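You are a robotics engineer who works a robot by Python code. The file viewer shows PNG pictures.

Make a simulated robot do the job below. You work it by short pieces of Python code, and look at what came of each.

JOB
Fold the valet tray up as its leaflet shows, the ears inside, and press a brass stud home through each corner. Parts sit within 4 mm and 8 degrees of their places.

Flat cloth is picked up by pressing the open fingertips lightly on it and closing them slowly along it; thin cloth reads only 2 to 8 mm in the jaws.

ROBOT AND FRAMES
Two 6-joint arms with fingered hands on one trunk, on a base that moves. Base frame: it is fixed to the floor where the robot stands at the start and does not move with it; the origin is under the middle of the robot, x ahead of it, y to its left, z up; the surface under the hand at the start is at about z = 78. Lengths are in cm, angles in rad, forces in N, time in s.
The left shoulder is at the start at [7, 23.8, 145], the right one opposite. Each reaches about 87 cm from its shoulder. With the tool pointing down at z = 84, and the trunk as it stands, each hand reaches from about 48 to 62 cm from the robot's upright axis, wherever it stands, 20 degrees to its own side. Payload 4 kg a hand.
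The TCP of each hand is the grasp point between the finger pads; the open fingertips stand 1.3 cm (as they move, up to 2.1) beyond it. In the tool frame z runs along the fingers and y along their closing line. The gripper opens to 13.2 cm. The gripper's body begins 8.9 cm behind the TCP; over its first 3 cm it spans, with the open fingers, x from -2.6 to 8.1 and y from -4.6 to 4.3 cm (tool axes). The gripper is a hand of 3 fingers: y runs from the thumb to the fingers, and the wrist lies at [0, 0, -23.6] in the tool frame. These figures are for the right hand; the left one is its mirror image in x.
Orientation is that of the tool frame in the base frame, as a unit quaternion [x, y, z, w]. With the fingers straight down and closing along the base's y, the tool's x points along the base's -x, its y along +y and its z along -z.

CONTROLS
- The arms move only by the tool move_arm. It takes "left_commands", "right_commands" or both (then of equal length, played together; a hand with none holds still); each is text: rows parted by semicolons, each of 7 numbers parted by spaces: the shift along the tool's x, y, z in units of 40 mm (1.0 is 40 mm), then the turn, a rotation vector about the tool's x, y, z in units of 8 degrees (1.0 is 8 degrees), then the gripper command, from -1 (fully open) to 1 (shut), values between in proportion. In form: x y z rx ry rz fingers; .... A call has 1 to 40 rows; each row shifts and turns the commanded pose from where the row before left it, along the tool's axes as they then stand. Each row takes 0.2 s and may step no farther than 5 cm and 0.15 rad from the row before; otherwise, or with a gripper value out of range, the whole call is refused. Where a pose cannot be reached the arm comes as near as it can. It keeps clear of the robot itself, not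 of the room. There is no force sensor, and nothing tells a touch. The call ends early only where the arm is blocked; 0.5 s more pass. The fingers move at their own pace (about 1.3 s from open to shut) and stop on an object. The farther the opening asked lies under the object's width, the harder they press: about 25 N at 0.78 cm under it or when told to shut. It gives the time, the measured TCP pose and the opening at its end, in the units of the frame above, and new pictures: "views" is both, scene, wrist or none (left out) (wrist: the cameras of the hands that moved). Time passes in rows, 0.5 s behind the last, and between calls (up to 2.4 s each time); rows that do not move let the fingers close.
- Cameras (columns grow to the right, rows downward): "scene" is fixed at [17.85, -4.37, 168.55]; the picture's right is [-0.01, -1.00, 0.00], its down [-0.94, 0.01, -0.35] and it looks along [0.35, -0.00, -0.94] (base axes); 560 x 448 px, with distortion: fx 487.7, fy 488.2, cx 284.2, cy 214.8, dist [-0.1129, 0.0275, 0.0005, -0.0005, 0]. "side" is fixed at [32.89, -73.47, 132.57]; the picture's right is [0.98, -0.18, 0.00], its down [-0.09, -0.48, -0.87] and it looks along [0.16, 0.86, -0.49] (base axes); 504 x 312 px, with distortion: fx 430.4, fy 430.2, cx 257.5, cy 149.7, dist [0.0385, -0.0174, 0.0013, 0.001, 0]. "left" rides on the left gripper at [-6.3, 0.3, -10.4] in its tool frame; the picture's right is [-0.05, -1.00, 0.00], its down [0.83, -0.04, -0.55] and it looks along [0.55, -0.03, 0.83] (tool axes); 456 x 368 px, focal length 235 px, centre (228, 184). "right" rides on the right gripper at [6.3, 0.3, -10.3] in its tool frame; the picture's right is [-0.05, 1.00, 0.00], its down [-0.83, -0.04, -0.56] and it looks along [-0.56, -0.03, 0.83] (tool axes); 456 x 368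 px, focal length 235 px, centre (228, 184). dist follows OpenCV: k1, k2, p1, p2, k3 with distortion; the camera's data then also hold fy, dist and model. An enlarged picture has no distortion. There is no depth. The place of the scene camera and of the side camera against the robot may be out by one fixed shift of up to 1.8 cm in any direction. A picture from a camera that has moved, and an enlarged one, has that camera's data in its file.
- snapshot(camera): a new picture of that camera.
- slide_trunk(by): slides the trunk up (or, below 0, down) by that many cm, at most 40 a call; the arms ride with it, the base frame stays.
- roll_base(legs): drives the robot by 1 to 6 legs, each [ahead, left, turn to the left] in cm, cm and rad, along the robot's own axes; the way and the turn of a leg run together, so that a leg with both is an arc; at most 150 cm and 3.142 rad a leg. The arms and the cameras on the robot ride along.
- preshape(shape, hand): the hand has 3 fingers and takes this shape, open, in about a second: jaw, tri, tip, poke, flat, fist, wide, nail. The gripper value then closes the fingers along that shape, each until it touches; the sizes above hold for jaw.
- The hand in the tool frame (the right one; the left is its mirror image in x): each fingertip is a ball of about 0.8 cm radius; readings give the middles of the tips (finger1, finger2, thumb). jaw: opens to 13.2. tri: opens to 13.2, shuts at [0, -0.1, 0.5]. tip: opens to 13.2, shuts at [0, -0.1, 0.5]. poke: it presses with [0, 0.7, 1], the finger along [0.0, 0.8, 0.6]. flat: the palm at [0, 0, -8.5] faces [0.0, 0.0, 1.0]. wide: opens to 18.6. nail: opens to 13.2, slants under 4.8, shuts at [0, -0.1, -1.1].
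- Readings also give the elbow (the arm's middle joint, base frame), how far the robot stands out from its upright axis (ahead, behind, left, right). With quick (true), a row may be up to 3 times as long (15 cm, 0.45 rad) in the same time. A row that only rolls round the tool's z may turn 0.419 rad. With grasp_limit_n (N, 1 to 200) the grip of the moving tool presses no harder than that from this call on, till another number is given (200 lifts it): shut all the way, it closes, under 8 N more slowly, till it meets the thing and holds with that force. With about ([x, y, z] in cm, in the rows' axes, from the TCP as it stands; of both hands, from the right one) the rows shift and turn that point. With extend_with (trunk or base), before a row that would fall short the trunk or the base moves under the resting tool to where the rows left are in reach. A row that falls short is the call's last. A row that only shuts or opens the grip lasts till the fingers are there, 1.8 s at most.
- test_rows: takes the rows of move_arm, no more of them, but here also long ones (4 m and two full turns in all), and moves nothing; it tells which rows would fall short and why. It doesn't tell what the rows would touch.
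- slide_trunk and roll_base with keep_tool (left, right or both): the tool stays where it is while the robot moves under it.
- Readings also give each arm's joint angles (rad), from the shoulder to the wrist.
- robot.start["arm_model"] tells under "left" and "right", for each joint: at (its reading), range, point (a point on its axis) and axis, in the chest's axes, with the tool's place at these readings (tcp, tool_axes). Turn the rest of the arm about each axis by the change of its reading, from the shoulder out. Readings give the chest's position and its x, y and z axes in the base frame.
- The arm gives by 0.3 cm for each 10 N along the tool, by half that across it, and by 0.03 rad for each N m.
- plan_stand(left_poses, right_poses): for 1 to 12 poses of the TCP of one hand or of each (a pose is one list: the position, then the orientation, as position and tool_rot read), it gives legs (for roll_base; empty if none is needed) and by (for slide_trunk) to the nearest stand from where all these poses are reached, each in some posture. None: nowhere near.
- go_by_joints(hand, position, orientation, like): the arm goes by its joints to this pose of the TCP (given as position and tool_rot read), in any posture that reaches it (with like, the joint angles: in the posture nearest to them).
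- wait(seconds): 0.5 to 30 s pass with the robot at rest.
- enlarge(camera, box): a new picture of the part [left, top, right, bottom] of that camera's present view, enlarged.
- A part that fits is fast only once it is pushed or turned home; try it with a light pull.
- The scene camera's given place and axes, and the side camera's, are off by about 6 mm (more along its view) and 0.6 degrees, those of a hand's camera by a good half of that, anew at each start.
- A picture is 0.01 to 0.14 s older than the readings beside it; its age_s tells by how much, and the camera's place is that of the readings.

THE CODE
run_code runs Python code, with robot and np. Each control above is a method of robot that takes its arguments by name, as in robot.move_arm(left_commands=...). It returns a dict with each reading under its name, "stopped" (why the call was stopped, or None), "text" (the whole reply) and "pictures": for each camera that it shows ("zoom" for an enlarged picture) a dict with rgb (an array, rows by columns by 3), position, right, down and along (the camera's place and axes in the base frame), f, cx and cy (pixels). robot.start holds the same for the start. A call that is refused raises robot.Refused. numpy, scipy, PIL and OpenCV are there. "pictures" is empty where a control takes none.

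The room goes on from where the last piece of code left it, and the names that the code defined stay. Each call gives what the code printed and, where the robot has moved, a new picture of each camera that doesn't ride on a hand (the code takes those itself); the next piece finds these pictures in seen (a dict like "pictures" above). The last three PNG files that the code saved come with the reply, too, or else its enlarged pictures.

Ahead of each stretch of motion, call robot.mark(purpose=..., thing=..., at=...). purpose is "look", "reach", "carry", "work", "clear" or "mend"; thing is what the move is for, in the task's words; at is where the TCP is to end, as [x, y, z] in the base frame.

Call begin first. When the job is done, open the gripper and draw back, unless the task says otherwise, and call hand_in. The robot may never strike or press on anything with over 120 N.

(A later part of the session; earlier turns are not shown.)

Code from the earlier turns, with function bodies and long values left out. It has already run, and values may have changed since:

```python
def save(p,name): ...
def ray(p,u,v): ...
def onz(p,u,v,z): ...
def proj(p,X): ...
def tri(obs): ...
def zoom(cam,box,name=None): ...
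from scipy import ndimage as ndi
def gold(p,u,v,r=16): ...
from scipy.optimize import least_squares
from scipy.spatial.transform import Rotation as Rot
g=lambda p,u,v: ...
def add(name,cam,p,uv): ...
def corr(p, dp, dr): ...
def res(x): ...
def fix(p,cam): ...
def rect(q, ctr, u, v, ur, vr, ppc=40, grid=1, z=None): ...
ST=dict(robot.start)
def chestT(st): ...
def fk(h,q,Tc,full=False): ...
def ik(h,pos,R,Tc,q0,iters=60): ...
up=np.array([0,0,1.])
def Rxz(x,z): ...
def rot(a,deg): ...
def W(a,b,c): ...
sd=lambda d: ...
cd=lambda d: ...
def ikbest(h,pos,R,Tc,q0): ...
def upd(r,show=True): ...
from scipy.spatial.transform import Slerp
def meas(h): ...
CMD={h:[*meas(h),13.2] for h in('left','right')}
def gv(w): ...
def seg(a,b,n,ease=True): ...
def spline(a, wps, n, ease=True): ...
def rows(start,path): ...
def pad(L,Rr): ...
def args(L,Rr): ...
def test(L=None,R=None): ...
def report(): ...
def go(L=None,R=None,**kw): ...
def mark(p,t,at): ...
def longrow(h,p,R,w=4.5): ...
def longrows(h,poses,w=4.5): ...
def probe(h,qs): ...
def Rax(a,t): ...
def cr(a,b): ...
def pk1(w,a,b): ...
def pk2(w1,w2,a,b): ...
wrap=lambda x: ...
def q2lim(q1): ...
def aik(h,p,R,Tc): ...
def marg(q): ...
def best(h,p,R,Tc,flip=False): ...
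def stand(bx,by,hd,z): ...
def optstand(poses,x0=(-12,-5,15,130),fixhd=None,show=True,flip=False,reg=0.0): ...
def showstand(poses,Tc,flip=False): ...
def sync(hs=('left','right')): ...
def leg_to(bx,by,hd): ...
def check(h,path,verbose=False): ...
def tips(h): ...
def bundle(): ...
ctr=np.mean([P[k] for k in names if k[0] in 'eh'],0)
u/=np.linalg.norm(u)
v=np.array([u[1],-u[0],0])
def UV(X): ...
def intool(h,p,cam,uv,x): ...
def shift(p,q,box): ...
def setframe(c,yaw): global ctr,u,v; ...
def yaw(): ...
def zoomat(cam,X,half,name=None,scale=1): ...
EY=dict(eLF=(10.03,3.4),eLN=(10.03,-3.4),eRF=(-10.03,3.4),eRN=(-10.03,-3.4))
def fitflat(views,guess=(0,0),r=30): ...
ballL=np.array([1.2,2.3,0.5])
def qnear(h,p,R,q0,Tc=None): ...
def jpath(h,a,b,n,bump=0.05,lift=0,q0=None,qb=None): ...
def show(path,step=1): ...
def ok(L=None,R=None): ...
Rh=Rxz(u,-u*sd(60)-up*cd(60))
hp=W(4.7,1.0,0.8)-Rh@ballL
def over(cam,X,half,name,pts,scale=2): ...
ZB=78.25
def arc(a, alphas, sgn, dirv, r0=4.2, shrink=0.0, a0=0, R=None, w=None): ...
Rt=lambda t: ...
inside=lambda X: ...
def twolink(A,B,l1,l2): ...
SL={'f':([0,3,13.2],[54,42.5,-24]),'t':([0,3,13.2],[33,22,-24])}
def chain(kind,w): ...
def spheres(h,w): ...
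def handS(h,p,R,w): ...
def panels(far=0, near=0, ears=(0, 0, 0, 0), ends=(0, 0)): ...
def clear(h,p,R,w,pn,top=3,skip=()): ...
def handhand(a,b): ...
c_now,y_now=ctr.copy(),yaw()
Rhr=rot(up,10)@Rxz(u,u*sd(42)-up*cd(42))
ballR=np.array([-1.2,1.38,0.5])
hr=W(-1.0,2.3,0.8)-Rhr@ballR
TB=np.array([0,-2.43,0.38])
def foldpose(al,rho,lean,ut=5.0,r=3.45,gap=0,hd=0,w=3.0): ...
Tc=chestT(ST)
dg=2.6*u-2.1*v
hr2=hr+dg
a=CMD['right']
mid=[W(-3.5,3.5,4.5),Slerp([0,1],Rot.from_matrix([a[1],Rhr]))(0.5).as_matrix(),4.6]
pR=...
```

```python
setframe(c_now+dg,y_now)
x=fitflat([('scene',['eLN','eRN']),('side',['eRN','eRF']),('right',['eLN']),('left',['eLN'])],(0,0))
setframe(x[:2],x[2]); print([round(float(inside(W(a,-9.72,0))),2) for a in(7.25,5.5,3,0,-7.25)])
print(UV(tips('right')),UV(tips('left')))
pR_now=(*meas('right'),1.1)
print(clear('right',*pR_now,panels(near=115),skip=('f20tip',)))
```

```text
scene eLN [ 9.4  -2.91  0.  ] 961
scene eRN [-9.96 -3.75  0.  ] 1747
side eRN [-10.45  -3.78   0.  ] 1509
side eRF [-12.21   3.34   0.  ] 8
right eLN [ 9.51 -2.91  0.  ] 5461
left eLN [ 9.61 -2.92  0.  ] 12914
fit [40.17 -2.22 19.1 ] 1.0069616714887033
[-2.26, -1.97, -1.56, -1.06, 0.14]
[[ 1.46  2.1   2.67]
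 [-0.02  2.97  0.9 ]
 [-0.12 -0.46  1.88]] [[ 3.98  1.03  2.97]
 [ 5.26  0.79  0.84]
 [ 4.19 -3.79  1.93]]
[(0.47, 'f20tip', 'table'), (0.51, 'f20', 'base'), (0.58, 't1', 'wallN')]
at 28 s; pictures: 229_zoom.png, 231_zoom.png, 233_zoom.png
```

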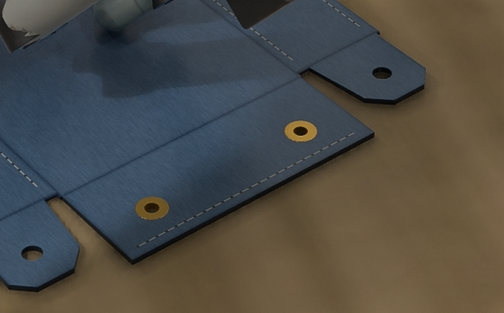

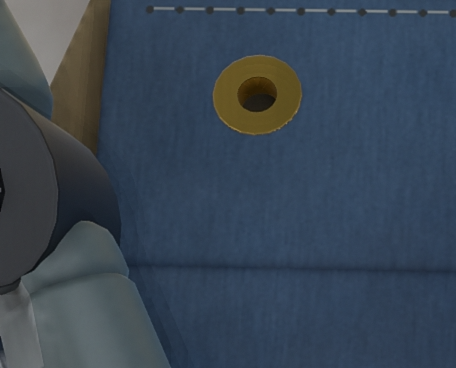

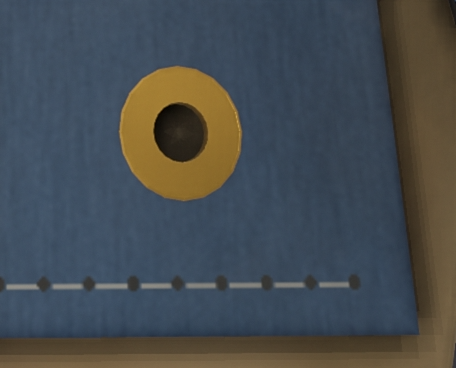

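```python
def eyelet(z,q,X,nrm=up):
    im=z['rgb'].astype(float); m=(im[...,0]-im[...,2])>12
    m=ndi.binary_fill_holes(ndi.binary_opening(m,iterations=1)); lab,n=ndi.label(m)
    D=X-q['position']; dist=np.linalg.norm(D); ex=np.pi*(0.6*q['f']/(D@q['along']))**2*abs(D@nrm)/(D@q['along']); uv=proj(q,X)[0]; bestc=None
    for k in range(1,n+1):
        a=(lab==k).sum()
        if not 0.7*ex<a<1.35*ex: continue
        cy,cx=ndi.center_of_mass(lab==k); d=np.hypot(cx-uv[0],cy-uv[1])
        if bestc is None or d<bestc[3]: bestc=(cx,cy,a/ex,d)
    return bestc
def fitflat(views):
    A=[];B=[]
    for cam,keys in views:
        for k in keys:
            X=W(*EY[k],0); z=zoomat(cam,X,47); q=fix(z,cam); gg=eyelet(z,q,X)
            if gg is None: print('no',cam,k); continue
            Y=onz(q,gg[0],gg[1],ZB); print(cam,k,UV(Y),round(gg[2],2)); A.append(EY[k]); B.append(Y[:2])
    A=np.array(A);B=np.array(B)
    def f(x):
        vv=np.array([cd(x[2]),sd(x[2])]); uu=np.array([-vv[1],vv[0]]); return (x[:2]+A[:,:1]*uu+A[:,1:]*vv-B).ravel()
    s=least_squares(f,[ctr[0],ctr[1],yaw()]); print('fit',s.x,np.abs(s.fun).max()); return s.x
setframe(c_now+dg,y_now)
x=fitflat([('scene',['eLN','eRN']),('side',['eRN','eRF']),('right',['eLN','eRN','eRF']),('left',['eLN'])])
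setframe(x[:2],x[2]); print([round(float(inside(W(a,-9.72,0))),2) for a in(7.25,5.5,3,0,-7.25)])
print(UV(tips('right')),UV(tips('left')))
print(clear('right',*pR_now,panels(near=115),skip=('f20tip',)))
Tc=chestT(ST)
for al,rho,lean,hd in[(0,62,70,10),(30,50,67,8),(60,30,64,5),(90,12,62,2),(115,0,60,0)]:
    a=foldpose(al,rho,lean,hd=hd,ut=5.8); print(al,best('left',a[0],a[1],Tc),clear('left',*a,panels(near=al),4),handhand(a,pR_now))
over('scene',W(0,0,0),100,'a.png',[W(a,b,0) for a in(-7.25,7.25) for b in(-9.72,9.72,5.5,-5.5)],1.5)
```

```text
scene eLN [ 9.4  -2.91  0.  ] 0.91
scene eRN [-10.56  -1.11   0.  ] 0.98
side eRN [-10.49  -1.06   0.  ] 1.0
side eRF [-9.9   5.73  0.  ] 1.06
right eLN [ 9.51 -2.91  0.  ] 1.03
right eRN [-10.47  -1.2    0.  ] 0.73
no right eRF
left eLN [ 9.61 -2.92  0.  ] 0.97
fit [41.12 -1.2  27.12] 0.11416257824732856
[-1.82, -1.29, -0.54, 0.37, 2.55]
[[ 0.67  0.97  2.67]
 [-0.92  1.62  0.9 ]
 [-0.54 -1.79  1.88]] [[ 3.31  0.26  2.97]
 [ 4.61  0.21  0.84]
 [ 4.2  -4.49  1.93]]
[(-0.64, 't1', 'wallN'), (0.47, 'f20tip', 'table'), (0.51, 'f20', 'base')]
0 (array([ 0.13, -0.15,  0.  ,  1.01,  1.17, -1.23, -1.42]), np.float64(0.03807398833063702)) [(-0.26, 't0tip', 'table'), (-0.07, 't1', 'earLN'), (-0.06, 't0', 'wallN'), (1.48, 'f20tip', 'base')] (5.04, 'f20tip', 't0tip')
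30 (array([ 0.12, -0.17,  0.  ,  1.11,  1.06, -1.28, -1.11]), np.float64(-0.024009318682673197)) [(0.01, 't0tip', 'wallN'), (0.11, 't0', 'earLN'), (0.28, 't0tip', 'table'), (2.56, 'f20tip', 'base')] (4.96, 'f20tip', 't0tip')
60 (array([ 0.18, -0.17,  0.  ,  1.11,  0.98, -1.34, -0.72]), np.float64(-0.0480385728292122)) [(0.0, 't0tip', 'wallN'), (0.31, 't0', 'earLN'), (1.7, 't0tip', 'table'), (2.58, 't0tip', 'base')] (4.79, 'f20tip', 't0tip')
90 (array([ 0.28, -0.17,  0.  ,  1.01,  0.95, -1.36, -0.41]), np.float64(-0.031165966546798374)) [(-0.0, 't0tip', 'wallN'), (0.49, 't0', 'earLN'), (2.33, 'f20tip', 'base'), (2.55, 'f20tip', 'table')] (4.2, 'f10tip', 'f10tip')
115 (array([ 0.38, -0.16,  0.  ,  0.89,  0.92, -1.36, -0.23]), np.float64(0.0033051588072423588)) [(-0.0, 't0tip', 'wallN'), (0.63, 't0', 'earLN'), (1.55, 'f20tip', 'base'), (1.77, 'f20tip', 'table')] (3.35, 'f10tip', 'f10tip')
at 28 s; pictures: a.png
```

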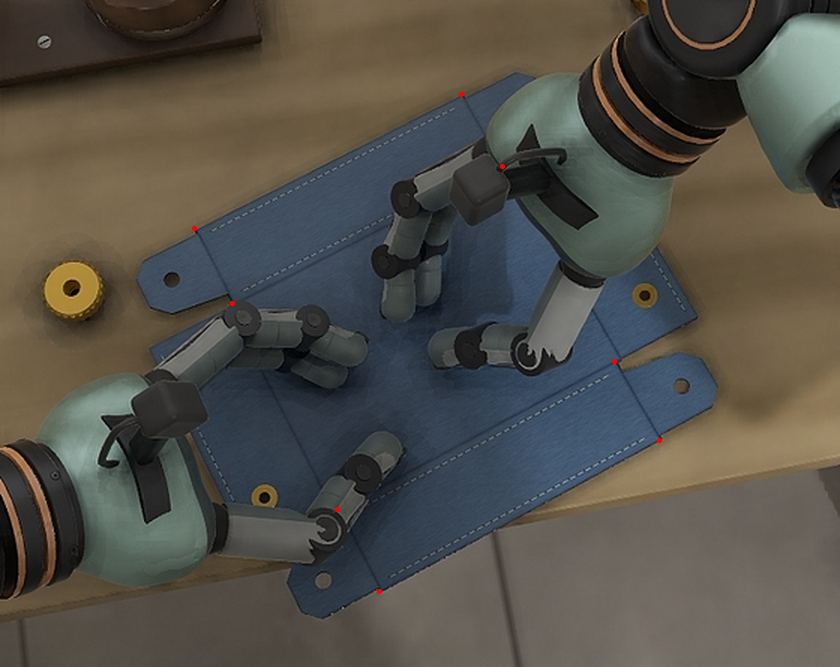

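```python
def thumbpose(c,rho,lean,hd,w=3.0):
    R=rot(up,hd)@Rxz(u,-u*sd(lean)-up*cd(lean))@rot([0,0,1],rho); return [c-R@TB,R,w]
def pivot(a,pt_tool,Rw,shift=0):
    c=a[0]+a[1]@pt_tool; R=Rw@a[1]; return [c-R@pt_tool+shift,R,a[2]]
def pathclear(h,path,pn,skip=()):
    r=[(clear(h,*a,pn(i) if callable(pn) else pn,1,skip)[0],i) for i,a in enumerate(path)]; print(h,'least clearances',sorted(r)[:4])
aL=[*meas('left'),3.0]
wps=[[aL[0]+1.2*up+0.3*u,aL[1],3.0],thumbpose(W(6.6,-9.5,2.2),35,68,3),thumbpose(W(6.9,-11.2,0.6),58,72,5),thumbpose(W(6.8,-11.0,-1.5),66,74,6),thumbpose(W(6.6,-9.3,-1.5),66,74,6)]
pL=spline(aL,wps,18)
check('left',pL); pathclear('left',pL[1:],panels())
aR=CMD['right']; bR=pivot(aR,ballR,rot(up,14),0.08*up); pR=seg(aR,bR,5); check('right',pR)
off=meas('right')[0]-aR[0]; print(clear('right',bR[0]+off,bR[1],1.1,panels(near=118),skip=('f20tip',)))
fold=[foldpose(al,np.interp(al,[0,30,60,90,120],[66,50,30,12,0]),np.interp(al,[0,120],[74,62]),ut=np.interp(al,[0,40],[6.6,6.0]),r=np.interp(al,[0,35],[3.8,3.35]),hd=np.interp(al,[0,60],[6,0])) for al in range(0,121,10)]
check('left',fold); pathclear('left',fold,lambda i:panels(near=10*i),skip=('t0tip',)); print([handhand(a,(bR[0]+off,bR[1],1.1))[0] for a in fold])
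sync(['left']); print(ok(pL+fold,pR))
```

```text
left min margin -0.04 max step 0.11 [ 0.21 -0.11  0.85  1.27 -1.3  -1.62]
left least clearances [((0.31, 't0tip', 'table'), 16), ((0.44, 't0tip', 'wallN'), 13), ((0.69, 't0tip', 'wallN'), 12), ((0.76, 't0tip', 'wallN'), 14)]
right min margin 0.38 max step 0.07 [ 0.55  0.07  0.76  0.74 -1.6  -0.43]
[(-0.25, 't1', 'wallN'), (0.54, 'f20tip', 'table'), (0.57, 'f20', 'base')]
left min margin 0.05 max step 1.27 [ 0.4  -0.15  0.82  0.98 -1.35 -0.27]
left least clearances [((0.03, 't0', 'wallN'), 0), ((0.03, 't0', 'wallN'), 1), ((0.04, 't0', 'wallN'), 2), ((0.05, 't0', 'wallN'), 3)]
[6.6, 6.33, 6.04, 5.74, 5.29, 4.98, 4.68, 4.48, 4.33, 4.13, 3.83, 3.6, 3.46]
True
at 28 s; pictures: scene, side
```

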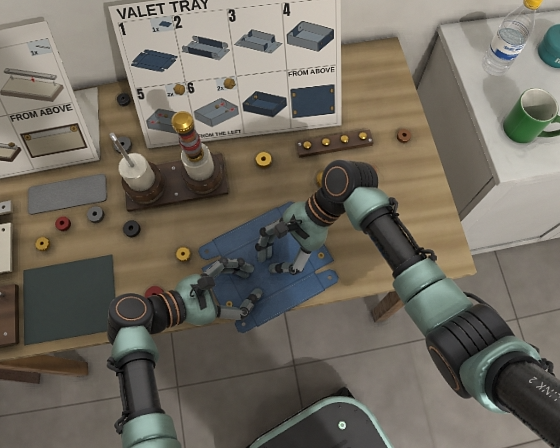

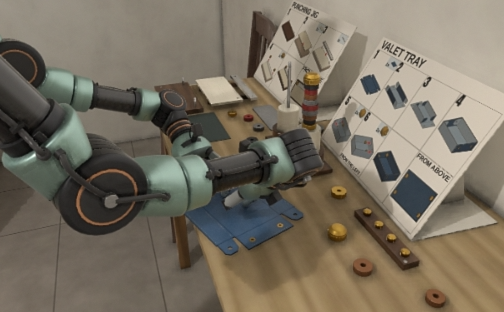

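```python
CMD['left']=[hp-0.3*up+dg,Rh,3.0]; report()
wps[0]=[CMD['left'][0]+1.5*up+0.3*u,Rh,3.0]
pL=spline(CMD['left'],wps,18)
if ok(pL,pR):
    mark('reach','near long wall of the valet tray',pL[-1][0])
    go(pL,pR,views='none'); print(UV(tips('left')),UV(tips('right')),inside(tips('left')[2]))
    over('scene',W(3,-4,0),80,'a.png',[W(a,b,0) for a in(-7.25,7.25) for b in(-9.72,9.72,5.5,-5.5)],1.5)
    save(robot.snapshot(camera='left')['pictures']['left'],'b.png')
```

```text
left meas-cmd [ 0.32 -0.19  0.29] [ 0.1  -0.62  0.12]
  right meas-cmd [ 0.43 -0.07  0.52] [ 0.8  -0.6  -0.08]
t 32.8 stopped None
  left [30.88, 0.78, 78.94] [0.703, 0.383, 0.048, 0.598] w 2.87 [[-1.21, 2.36, 0.5], [1.2, 2.24, 0.59], [-0.01, -2.43, 0.38]] [0.188, -0.115, 0.0, 0.88, 1.26, -1.304, -1.606]
  right [41.24, -2.02, 80.44] [0.348, 0.865, 0.143, -0.333] w 1.12 [[1.23, 1.31, 0.53], [-1.17, 1.29, 0.49], [0.01, -1.55, 0.42]] [0.532, 0.077, 0.0, 0.808, 0.763, -1.614, -0.419]
  left meas-cmd [ 0.08  0.01 -0.05] [0.26 0.16 0.05]
  right meas-cmd [0.32 0.18 0.42] [ 0.97 -0.28 -0.15]
   ["left joints allow a turn about the tool's z of: [1.396, -4.538]", "right joints allow a turn about the tool's z of: [3.316, -2.443]", 'chest position: [-9.79, -15.98, 133.95]']
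[[ 5.2  -8.23  3.09]
 [ 5.64 -6.12  2.02]
 [ 6.58 -9.24 -1.54]] [[ 0.83  0.56  2.65]
 [-0.87  1.14  1.06]
 [-1.01 -1.83  1.86]] -1.153915152513754
at 33 s; pictures: scene, side, a.png, b.png
```

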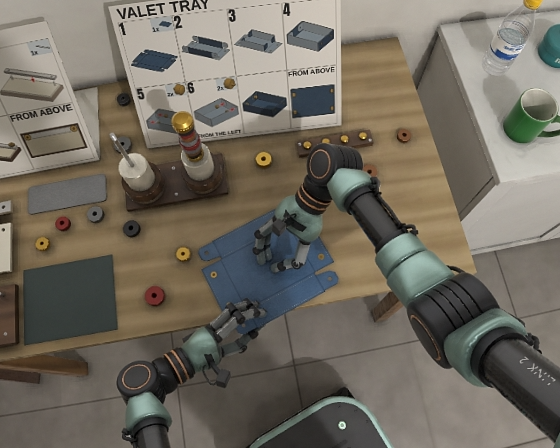

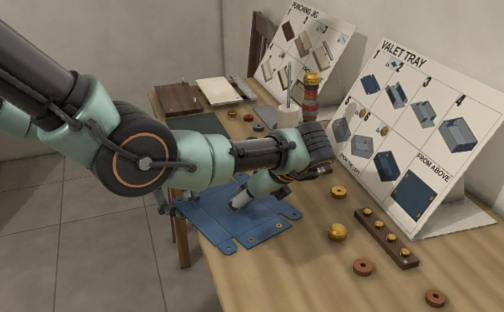

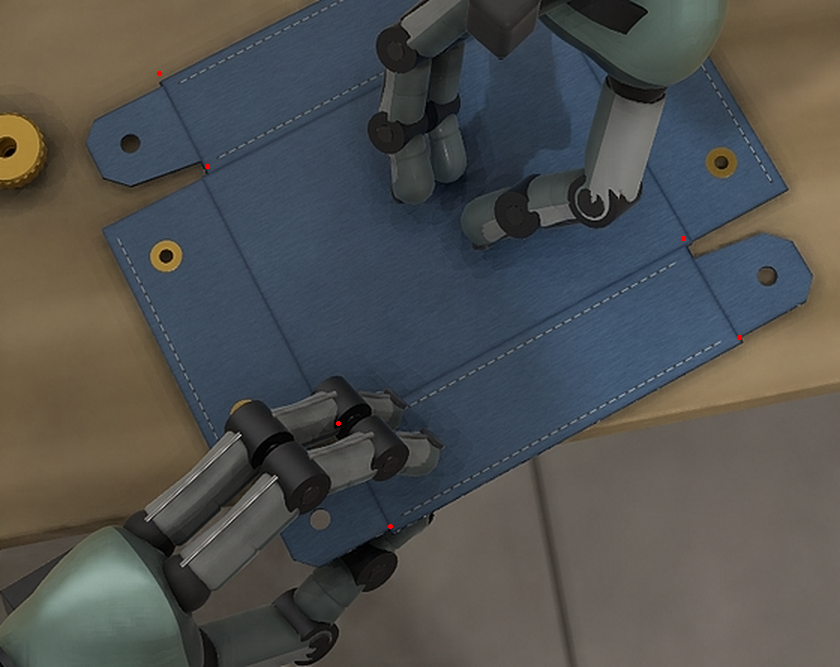

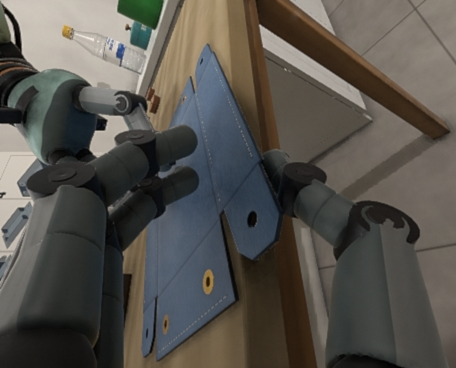

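```python
x=fitflat([('scene',['eLF','eRN']),('side',['eRN','eRF'])]); setframe(x[:2],x[2])
def foldpath(als,r1=3.35): return [foldpose(al,np.interp(al,[0,30,60,90,120],[66,50,30,12,0]),np.interp(al,[0,120],[74,62]),ut=np.interp(al,[0,40],[6.6,6.0]),r=np.interp(al,[0,35],[3.8,r1]),hd=np.interp(al,[0,60],[6,0])) for al in als]
pL=foldpath([0,6,14,23,33,43,53,63,73,83,92,100,105])
if ok(pL):
    mark('work','near long wall of the valet tray',pL[-1][0])
    go(pL,None,views='none'); print(UV(tips('left')),UV(tips('right')))
    def wallpts(sv,al): return [W(a,sv*5.5,0)+r*(sv*v*cd(al)+up*sd(al)) for a in(-7.25,7.25) for r in(0,4.2)]
    over('scene',W(0,-2,0),80,'a.png',wallpts(-1,105),1.5); over('side',W(0,-2,0),70,'b.png',wallpts(-1,105),1.7)
    save(robot.snapshot(camera='left')['pictures']['left'],'c.png')
```

```text
scene eLF [10.11  3.11  0.  ] 1.04
scene eRN [-9.98 -3.61  0.  ] 1.0
side eRN [-9.92 -3.56  0.  ] 1.0
side eRF [-9.93  3.26  0.  ] 1.1
fit [40.88 -1.22 27.42] 0.04600183052034801
t 35.9 stopped None
  left [34.97, 2.78, 82.06] [0.478, 0.704, -0.251, 0.462] w 2.81 [[-1.21, 2.36, 0.5], [1.2, 2.24, 0.59], [0.03, -2.22, 0.39]] [0.325, -0.154, 0.0, 0.939, 0.988, -1.382, -0.346]
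  right [41.42, -2.04, 80.55] [0.349, 0.865, 0.144, -0.332] w 1.1 [[1.23, 1.31, 0.53], [-1.21, 1.51, 0.56], [0.01, -1.55, 0.42]] [0.532, 0.077, 0.0, 0.812, 0.764, -1.614, -0.417]
  left meas-cmd [-0.22 -0.06  0.02] [-0.07  0.31  0.04]
  right meas-cmd [0.5  0.16 0.53] [ 0.99 -0.41 -0.3 ]
   ["left joints allow a turn about the tool's z of: [2.618, -3.316]", 'chest position: [-9.78, -15.98, 133.96]']
[[ 5.18 -1.18  4.87]
 [ 6.18 -1.06  2.68]
 [ 6.04 -5.61  3.41]] [[ 0.64  0.94  2.76]
 [-0.98  1.72  1.1 ]
 [-1.18 -1.46  1.97]]
at 36 s; pictures: scene, side, a.png, b.png, c.png
```

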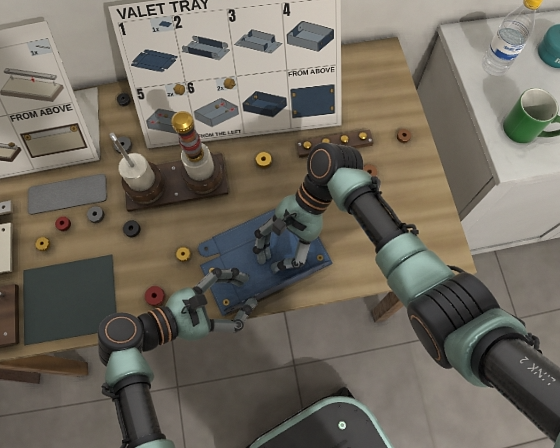

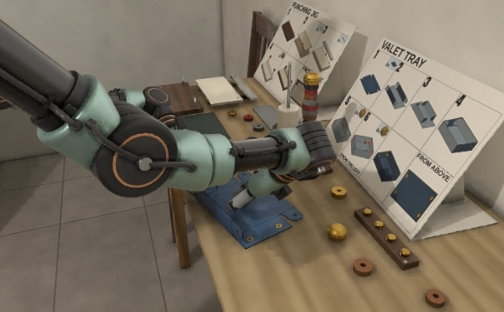

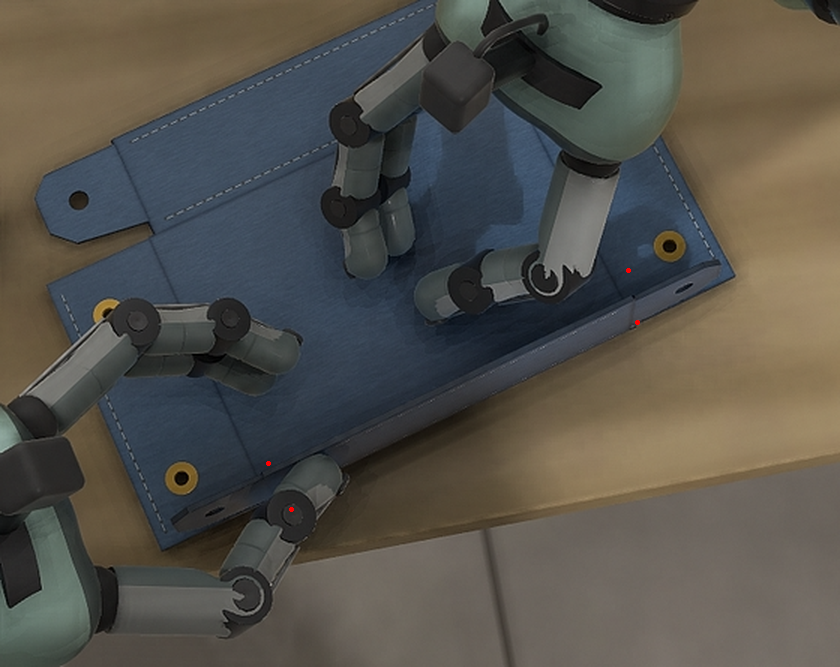

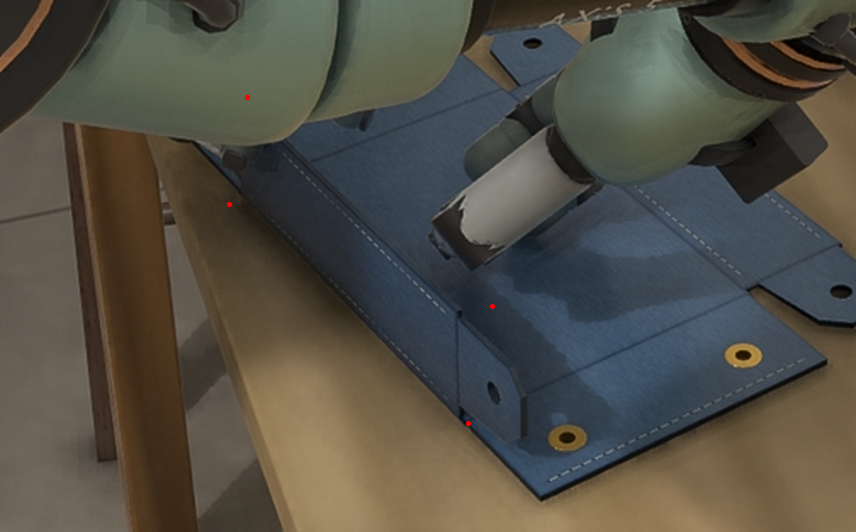

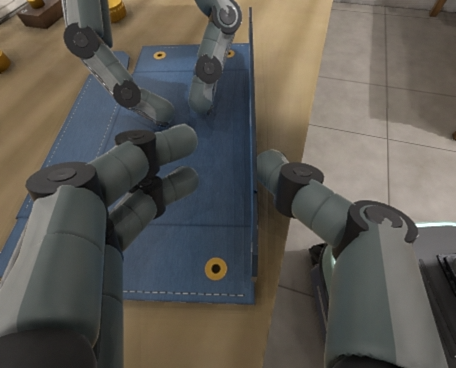

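```python
setframe(ctr+0.5*v,yaw()-5)
x=fitflat([('scene',['eLN','eRN']),('side',['eRN','eRF']),('left',['eLN','eRN','eRF'])]); setframe(x[:2],x[2])
print(UV(tips('left')),UV(tips('right')))
def wallpts(sv,al): return [W(a,sv*5.5,-0.1)+r*(sv*v*cd(al)+up*sd(al)) for a in(-7.25,7.25) for r in(0,4.3)]
z1=over('side',W(-8,-5,2),42,'a.png',wallpts(-1,90),2); z2=over('scene',W(-8,-5,2),47,'b.png',wallpts(-1,90),1.5); z3=over('left',W(0,-5,2),90,'c.png',wallpts(-1,90),2)
```

```text
scene eLN [ 9.98 -3.95  0.  ] 1.06
scene eRN [-10.08  -3.15   0.  ] 1.01
side eRN [-10.01  -3.1    0.  ] 1.03
side eRF [-9.78  3.72  0.  ] 1.09
left eLN [10.04 -3.91  0.  ] 1.03
no left eRN
left eRF [-9.72  3.61  0.  ] 1.08
fit [41.16 -0.93 24.73] 0.06666729444405917
[[ 4.97 -1.79  4.87]
 [ 5.97 -1.72  2.68]
 [ 5.62 -6.26  3.41]] [[ 0.53  0.54  2.76]
 [-1.06  1.39  1.1 ]
 [-1.4  -1.77  1.97]]
at 36 s; pictures: a.png, b.png, c.png
```

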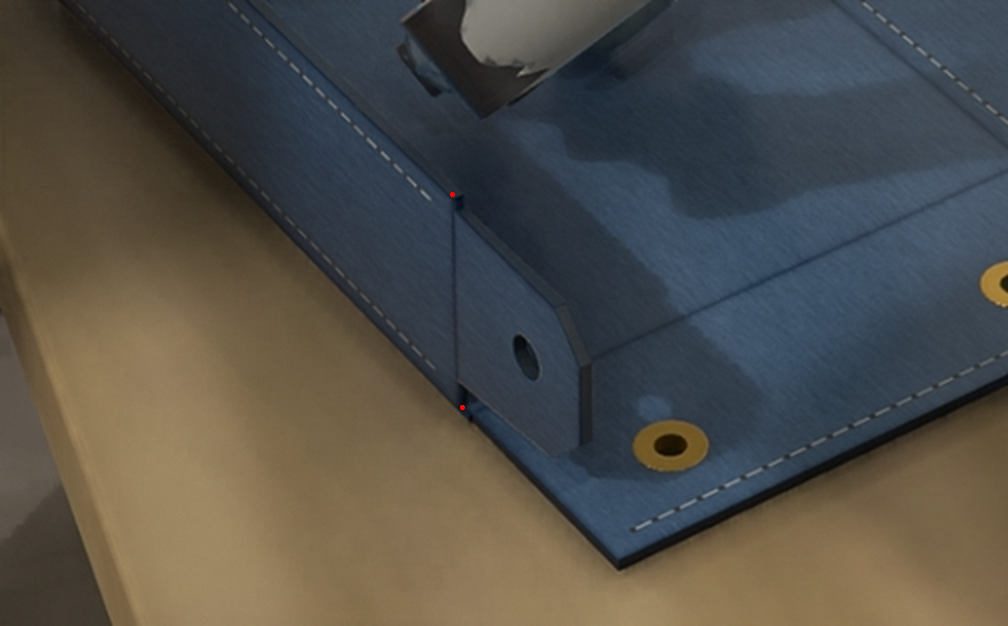

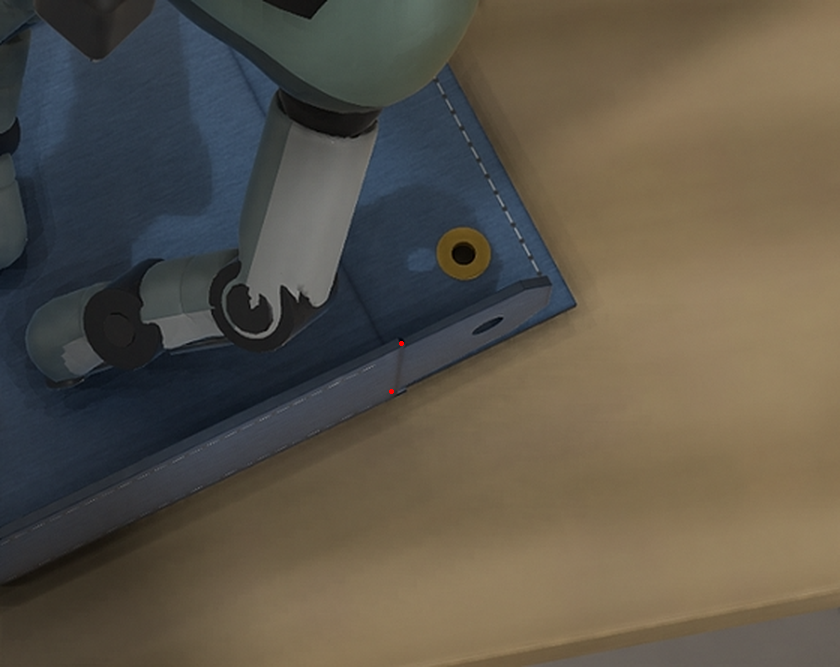

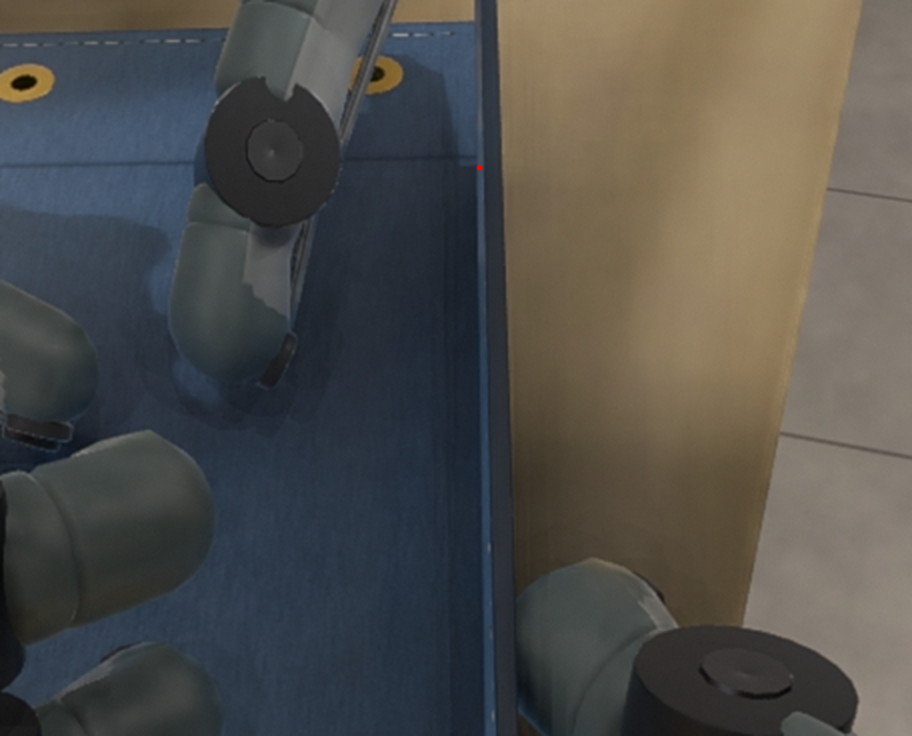

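```python
a=CMD['left']; pL=seg(a,[a[0]-1.6*v+0.6*up+0.3*u,a[1],3.0],3,False)
mark('clear','near long wall of the valet tray',pL[-1][0])
go(pL,None,views='none'); print(UV(tips('left')))
z1=over('side',W(-8,-5,2),42,'a.png',wallpts(-1,90),2); z2=over('scene',W(0,-3,2),80,'b.png',wallpts(-1,90),1.5); z3=over('left',W(0,-5,2),120,'c.png',wallpts(-1,90),1.5)
```

```text
t 36.9 stopped None
  left [33.68, 2.28, 82.5] [0.478, 0.704, -0.249, 0.463] w 2.82 [[-1.21, 2.36, 0.5], [1.2, 2.24, 0.59], [0.02, -2.35, 0.38]] [0.251, -0.155, 0.0, 1.061, 0.974, -1.414, -0.311]
  right [41.28, -2.01, 80.32] [0.349, 0.864, 0.143, -0.333] w 1.16 [[1.23, 1.31, 0.53], [-1.21, 1.43, 0.52], [0.01, -1.55, 0.42]] [0.532, 0.077, 0.0, 0.808, 0.764, -1.614, -0.419]
  left meas-cmd [ 0.07 -0.16 -0.14] [0.04 0.11 0.17]
  right meas-cmd [0.36 0.19 0.3 ] [ 0.95 -0.23 -0.29]
   ["left joints allow a turn about the tool's z of: [2.618, -3.316]", 'chest position: [-9.78, -15.97, 133.95]']
[[ 5.06 -3.18  5.32]
 [ 6.06 -3.1   3.12]
 [ 5.7  -7.77  3.85]]
at 37 s; pictures: scene, side, a.png, b.png, c.png
```

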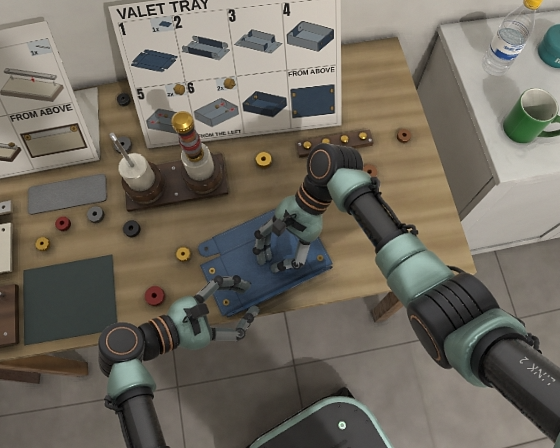

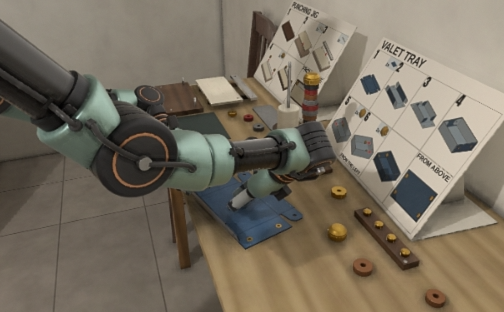

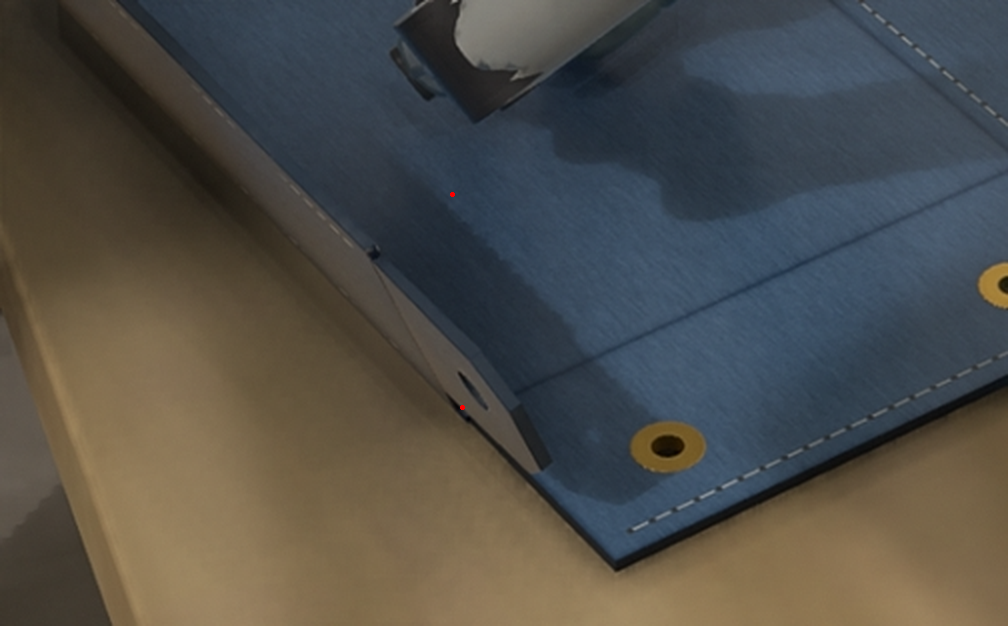

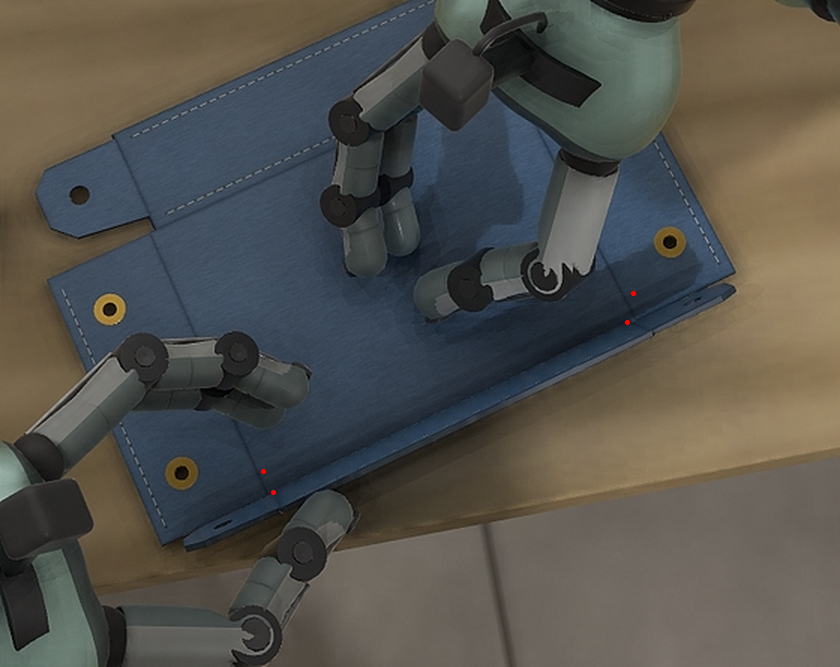

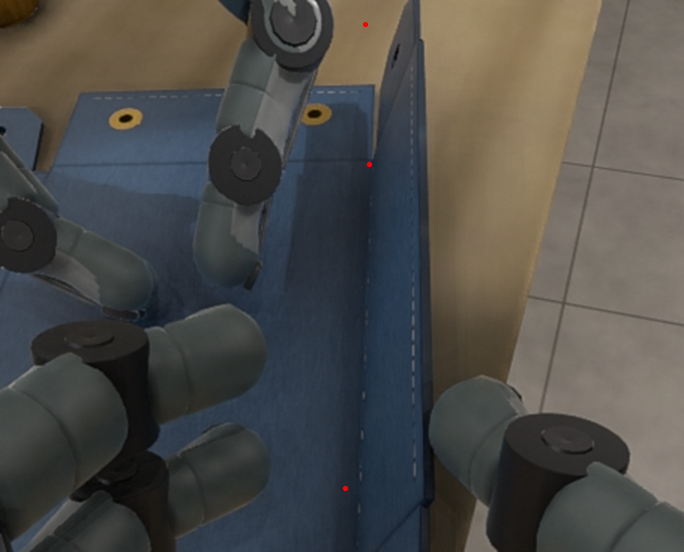

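```python
def wallangle(z,cam,uv,su,sv,scale):
    q=fix(z,cam); als=np.arange(0,130,0.5)
    X=np.array([W(su*7.25,sv*5.5,-0.1)+4.3*(sv*v*cd(al)+up*sd(al)) for al in als]); d=np.linalg.norm((proj(q,X)+0.5)*scale-0.5-np.array(uv),axis=1); return als[d.argmin()],d.min()
print(wallangle(z1,'side',(373,248),-1,-1,2))
a=CMD['left']; c=W(5.9,-5.5,-0.1)+3.5*(-v*cd(45)+up*sd(45))+1.0*(-v*sd(45)-up*cd(45))
b=thumbpose(c,25,66,0); print(clear('left',*b,panels(near=70)))
pL=seg(a,b,4,False)
if ok(pL):
    go(pL,None,views='none'); print(UV(tips('left')))
    z1=over('side',W(-8,-5,2),42,'a.png',wallpts(-1,45),2); z2=over('scene',W(0,-3,2),80,'b.png',wallpts(-1,45),1.5); z3=over('left',W(0,-5,2),120,'c.png',wallpts(-1,45),1.5)
```

```text
(np.float64(69.5), np.float64(4.608714572690215))
[(0.99, 't0tip', 'table'), (1.24, 'f10tip', 'wallN'), (1.64, 't0', 'earLN')]
t 38.3 stopped None
  left [32.92, 1.53, 81.15] [0.594, 0.592, -0.187, 0.512] w 2.84 [[-1.21, 2.36, 0.5], [1.2, 2.24, 0.59], [0.04, -2.42, 0.39]] [0.3, -0.143, 0.0, 0.909, 1.033, -1.414, -0.761]
  right [41.27, -2.01, 80.31] [0.349, 0.864, 0.144, -0.334] w 1.1 [[1.23, 1.31, 0.53], [-1.15, 1.09, 0.52], [0.01, -1.55, 0.42]] [0.532, 0.077, 0.0, 0.808, 0.763, -1.614, -0.419]
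  left meas-cmd [ 0.09 -0.13  0.14] [-0.03 -0.05  0.1 ]
  right meas-cmd [0.35 0.19 0.29] [ 1.09 -0.17 -0.31]
   ["left joints allow a turn about the tool's z of: [2.094, -3.665]", 'chest position: [-9.76, -15.96, 133.95]']
[[ 4.37 -4.83  4.61]
 [ 5.2  -3.92  2.53]
 [ 5.75 -8.63  1.77]]
at 38 s; pictures: scene, side, a.png, b.png, c.png
```

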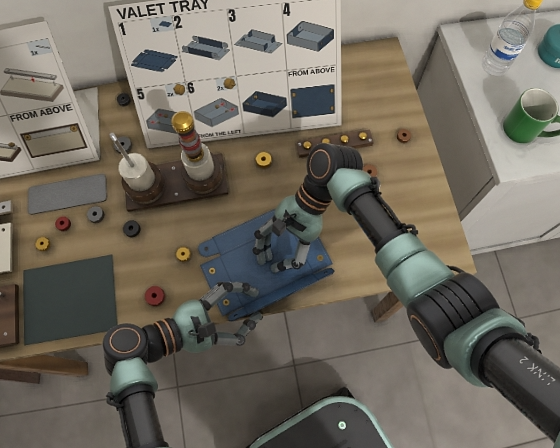

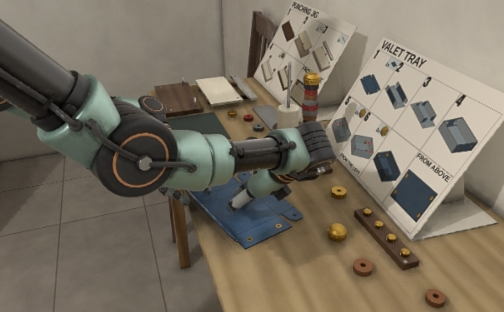

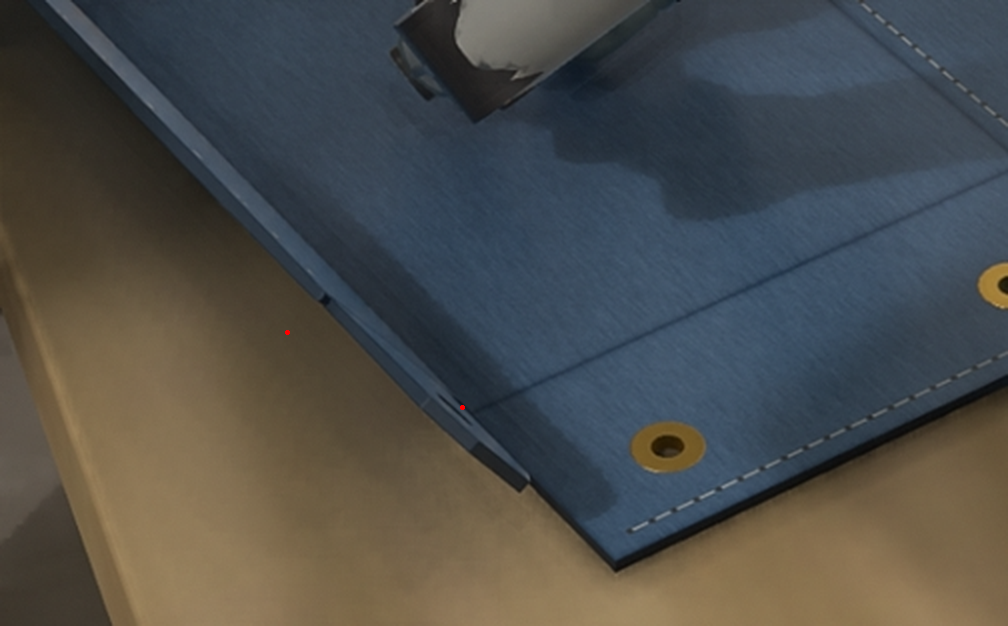

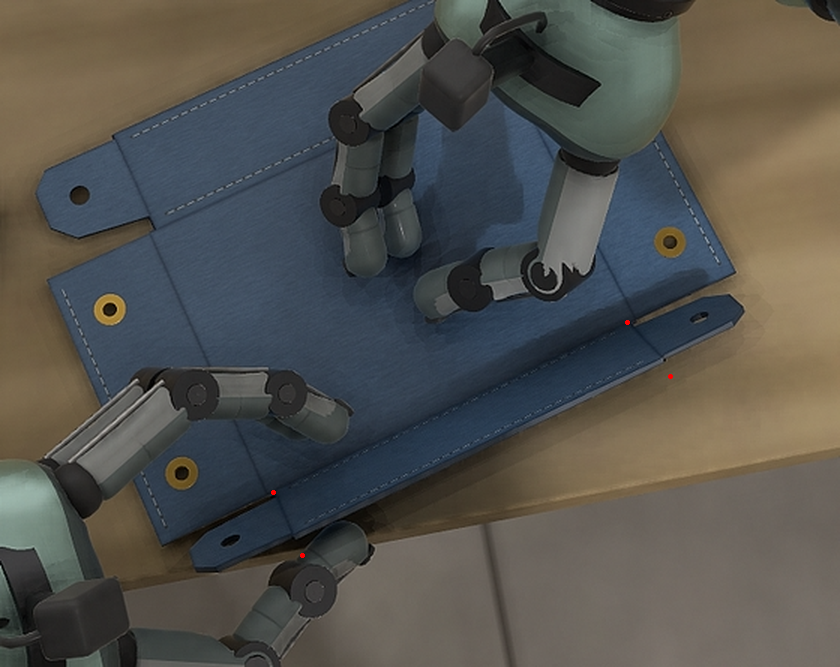

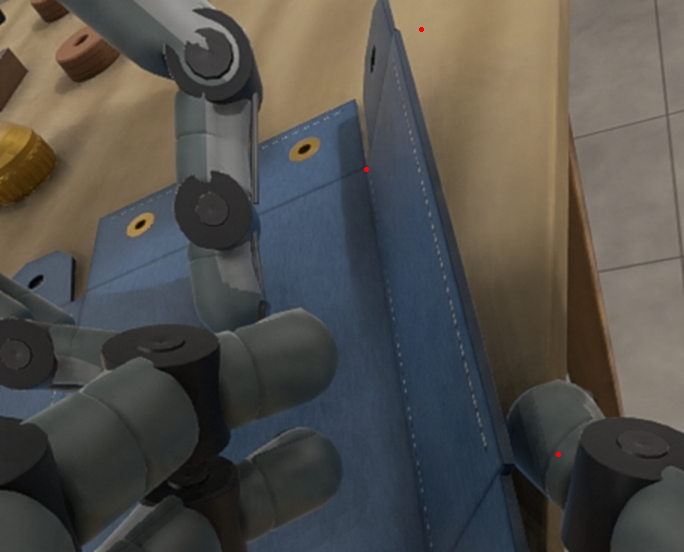

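```python
print(wallangle(z1,'side',(325,298),-1,-1,2),wallangle(z2,'scene',(665,358),-1,-1,1.5))
x=fitflat([('scene',['eLN','eLF','eRN']),('side',['eRN','eRF'])]); setframe(x[:2],x[2])
AN=56.5
e=-v*cd(AN)+up*sd(AN); nin=v*sd(AN)+up*cd(AN)
def Ryz(y,z):
    z=np.array(z,float); z/=np.linalg.norm(z); y=np.array(y,float); y=y-z*(y@z); y/=np.linalg.norm(y); return np.stack([np.cross(y,z),y,z],1)
Rp=Ryz(nin,-u*sd(66)-e*cd(66)); pin=W(5.3,-5.5,-0.15)+2.45*e+0.1*nin-Rp@np.array([0,-0.05,0.5])
Tc=chestT(ST)
print(best('left',pin,Rp,Tc),clear('left',pin,Rp,3.0,panels(near=AN)),clear('left',pin,Rp,0.2,panels(near=AN),6),handhand((pin,Rp,3.0),(*meas('right'),1.1)))
def about(a,pt,Rw,shift=0): return [pt+Rw@(a[0]-pt)+shift,Rw@a[1],a[2]]
print('sign',(rot(u,-12)@v)@up)
lifted=about([pin,Rp,0],W(0,-5.5,-0.2),rot(u,-12),0.7*up); print(best('left',*lifted[:2],Tc),clear('left',lifted[0],lifted[1],0.2,[]))
# right hand: lower finger under the far wall
def fpose(c,lean,rho,hd,w):
    R=rot(up,hd)@Rxz(u,u*sd(lean)-up*cd(lean))@rot([0,0,1],rho); b=np.array([-1.2,w/2+0.83,0.5]); return [c-R@b,R,w]
def fc(al,ut,r,gap=0): return W(ut,5.5,-0.1)+r*(v*cd(al)+up*sd(al))+(0.9+gap)*(v*sd(al)-up*cd(al))
pinL=[W(4.7,1.0,0.8)-Rxz(u,-u*sd(60)-up*cd(60))@ballL,Rxz(u,-u*sd(60)-up*cd(60)),3.0]
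print('pin',best('left',*pinL[:2],Tc),clear('left',*pinL,panels(near=AN,far=88),4))
out=[]
for lean in(20,35,50,60):
  for rho in(0,15,30,45):
    for hd in(-15,0,15):
        a=fpose(fc(35,-1,3.3),lean,rho,hd,3.5); b=fpose(fc(85,-1,3.3),lean,rho*0.3,hd,3.5)
        ca=clear('right',*a,panels(near=AN,far=35),1,skip=('f20tip',))[0]; cb=clear('right',*b,panels(near=AN,far=85),1,skip=('f20tip',))[0]
        out.append((round(min(ca[0],cb[0]),2),lean,rho,hd,round(best('right',*a[:2],Tc)[1],2),round(best('right',*b[:2],Tc)[1],2),ca,cb,handhand(pinL,b)[0],UV(ctr+a[1][:,1])[2].round(2)))
for o in sorted(out,reverse=True)[:14]: print(o)
```

```text
(np.float64(55.0), np.float64(8.203216405130396)) (np.float64(55.5), np.float64(1.854894986620807))
scene eLN [10.   -3.42  0.  ] 1.02
scene eLF [9.97 3.38 0.  ] 1.04
scene eRN [-10.07  -3.49   0.  ] 1.0
side eRN [-10.01  -3.43   0.  ] 0.99
side eRF [-10.06   3.38   0.  ] 1.1
fit [41.14 -0.97 24.64] 0.05017854289940793
(array([ 0.13, -0.14,  0.  ,  1.05,  1.17, -1.23, -0.92]), np.float64(0.06257983671489364)) [(0.01, 't0tip', 'table'), (1.31, 't0tip', 'wallN'), (1.55, 'f20tip', 'base')] [(-0.09, 't0tip', 'wallN'), (0.71, 't0', 'table'), (0.76, 't0', 'earLN'), (0.77, 'f20tip', 'base'), (1.5, 'f20tip', 'endL'), (9.15, 'f21', 'wallF')] (5.38, 'f20tip', 'f10tip')
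sign 0.20791169081775931
(array([ 0.08, -0.14,  0.  ,  1.09,  1.25, -1.19, -1.17]), np.float64(0.06448381919285262)) [(0.81, 't0', 'table')]
pin (array([ 0.56, -0.17,  0.  ,  0.54,  0.96, -1.28, -0.37]), np.float64(0.21030709080255106)) [(-0.0, 'f20tip', 'base'), (0.22, 'f20tip', 'table'), (0.5, 't2', 'earLN'), (0.78, 't1', 'wallN')]
(0.2, 60, 45, 15, np.float64(-2.27), np.float64(-1.19), (0.2, 'f20', 'wallF'), (0.41, 'f20', 'wallF'), 3.58, np.float64(-0.61))
(0.13, 60, 45, 0, np.float64(-0.92), np.float64(0.4), (0.13, 'f20', 'wallF'), (0.32, 'f20', 'wallF'), 2.51, np.float64(-0.61))
(0.12, 50, 45, 15, np.float64(-1.42), np.float64(-0.36), (0.12, 'f20', 'wallF'), (0.37, 'f10tip', 'wallF'), 3.17, np.float64(-0.54))
(0.11, 60, 30, 0, np.float64(-0.82), np.float64(0.4), (0.11, 'f20', 'wallF'), (0.32, 'f20', 'wallF'), 2.46, np.float64(-0.43))
(0.06, 60, 0, 15, np.float64(-2.18), np.float64(-1.23), (0.06, 'f20', 'wallF'), (0.31, 'f10tip', 'wallF'), 3.84, np.float64(0.0))
(0.05, 50, 45, 0, np.float64(0.1), np.float64(0.54), (0.05, 'f20', 'wallF'), (0.31, 'f20', 'wallF'), 2.1, np.float64(-0.54))
(0.04, 50, 30, 0, np.float64(0.23), np.float64(0.54), (0.04, 'f20', 'wallF'), (0.31, 'f20', 'wallF'), 2.12, np.float64(-0.38))
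(0.01, 35, 45, 15, np.float64(-0.43), np.float64(0.41), (0.01, 'f20', 'wallF'), (0.04, 'f10tip', 'wallF'), 2.59, np.float64(-0.41))
(-0.04, 60, 30, 15, np.float64(-2.17), np.float64(-1.2), (-0.04, 'f10tip', 'wallF'), (0.41, 'f20', 'wallF'), 3.64, np.float64(-0.43))
(-0.05, 60, 15, 0, np.float64(-0.78), np.float64(0.4), (-0.05, 'f10tip', 'wallF'), (0.32, 'f20', 'wallF'), 2.47, np.float64(-0.22))
(-0.05, 60, 0, 0, np.float64(-0.8), np.float64(0.39), (-0.05, 'f10tip', 'wallF'), (0.32, 'f20', 'wallF'), 2.52, np.float64(0.0))
(-0.06, 50, 0, 15, np.float64(-1.29), np.float64(-0.38), (-0.06, 'f10tip', 'wallF'), (0.06, 'f10tip', 'wallF'), 3.64, np.float64(0.0))
(-0.1, 35, 30, 0, np.float64(0.56), np.float64(0.49), (-0.1, 'f20', 'wallF'), (0.31, 'f20', 'wallF'), 1.62, np.float64(-0.29))
(-0.14, 60, 15, 15, np.float64(-2.14), np.float64(-1.21), (-0.14, 'f10tip', 'wallF'), (0.4, 'f10tip', 'wallF'), 3.73, np.float64(-0.22))
at 38 s; pictures: 318_zoom.png, 320_zoom.png, 322_zoom.png
```

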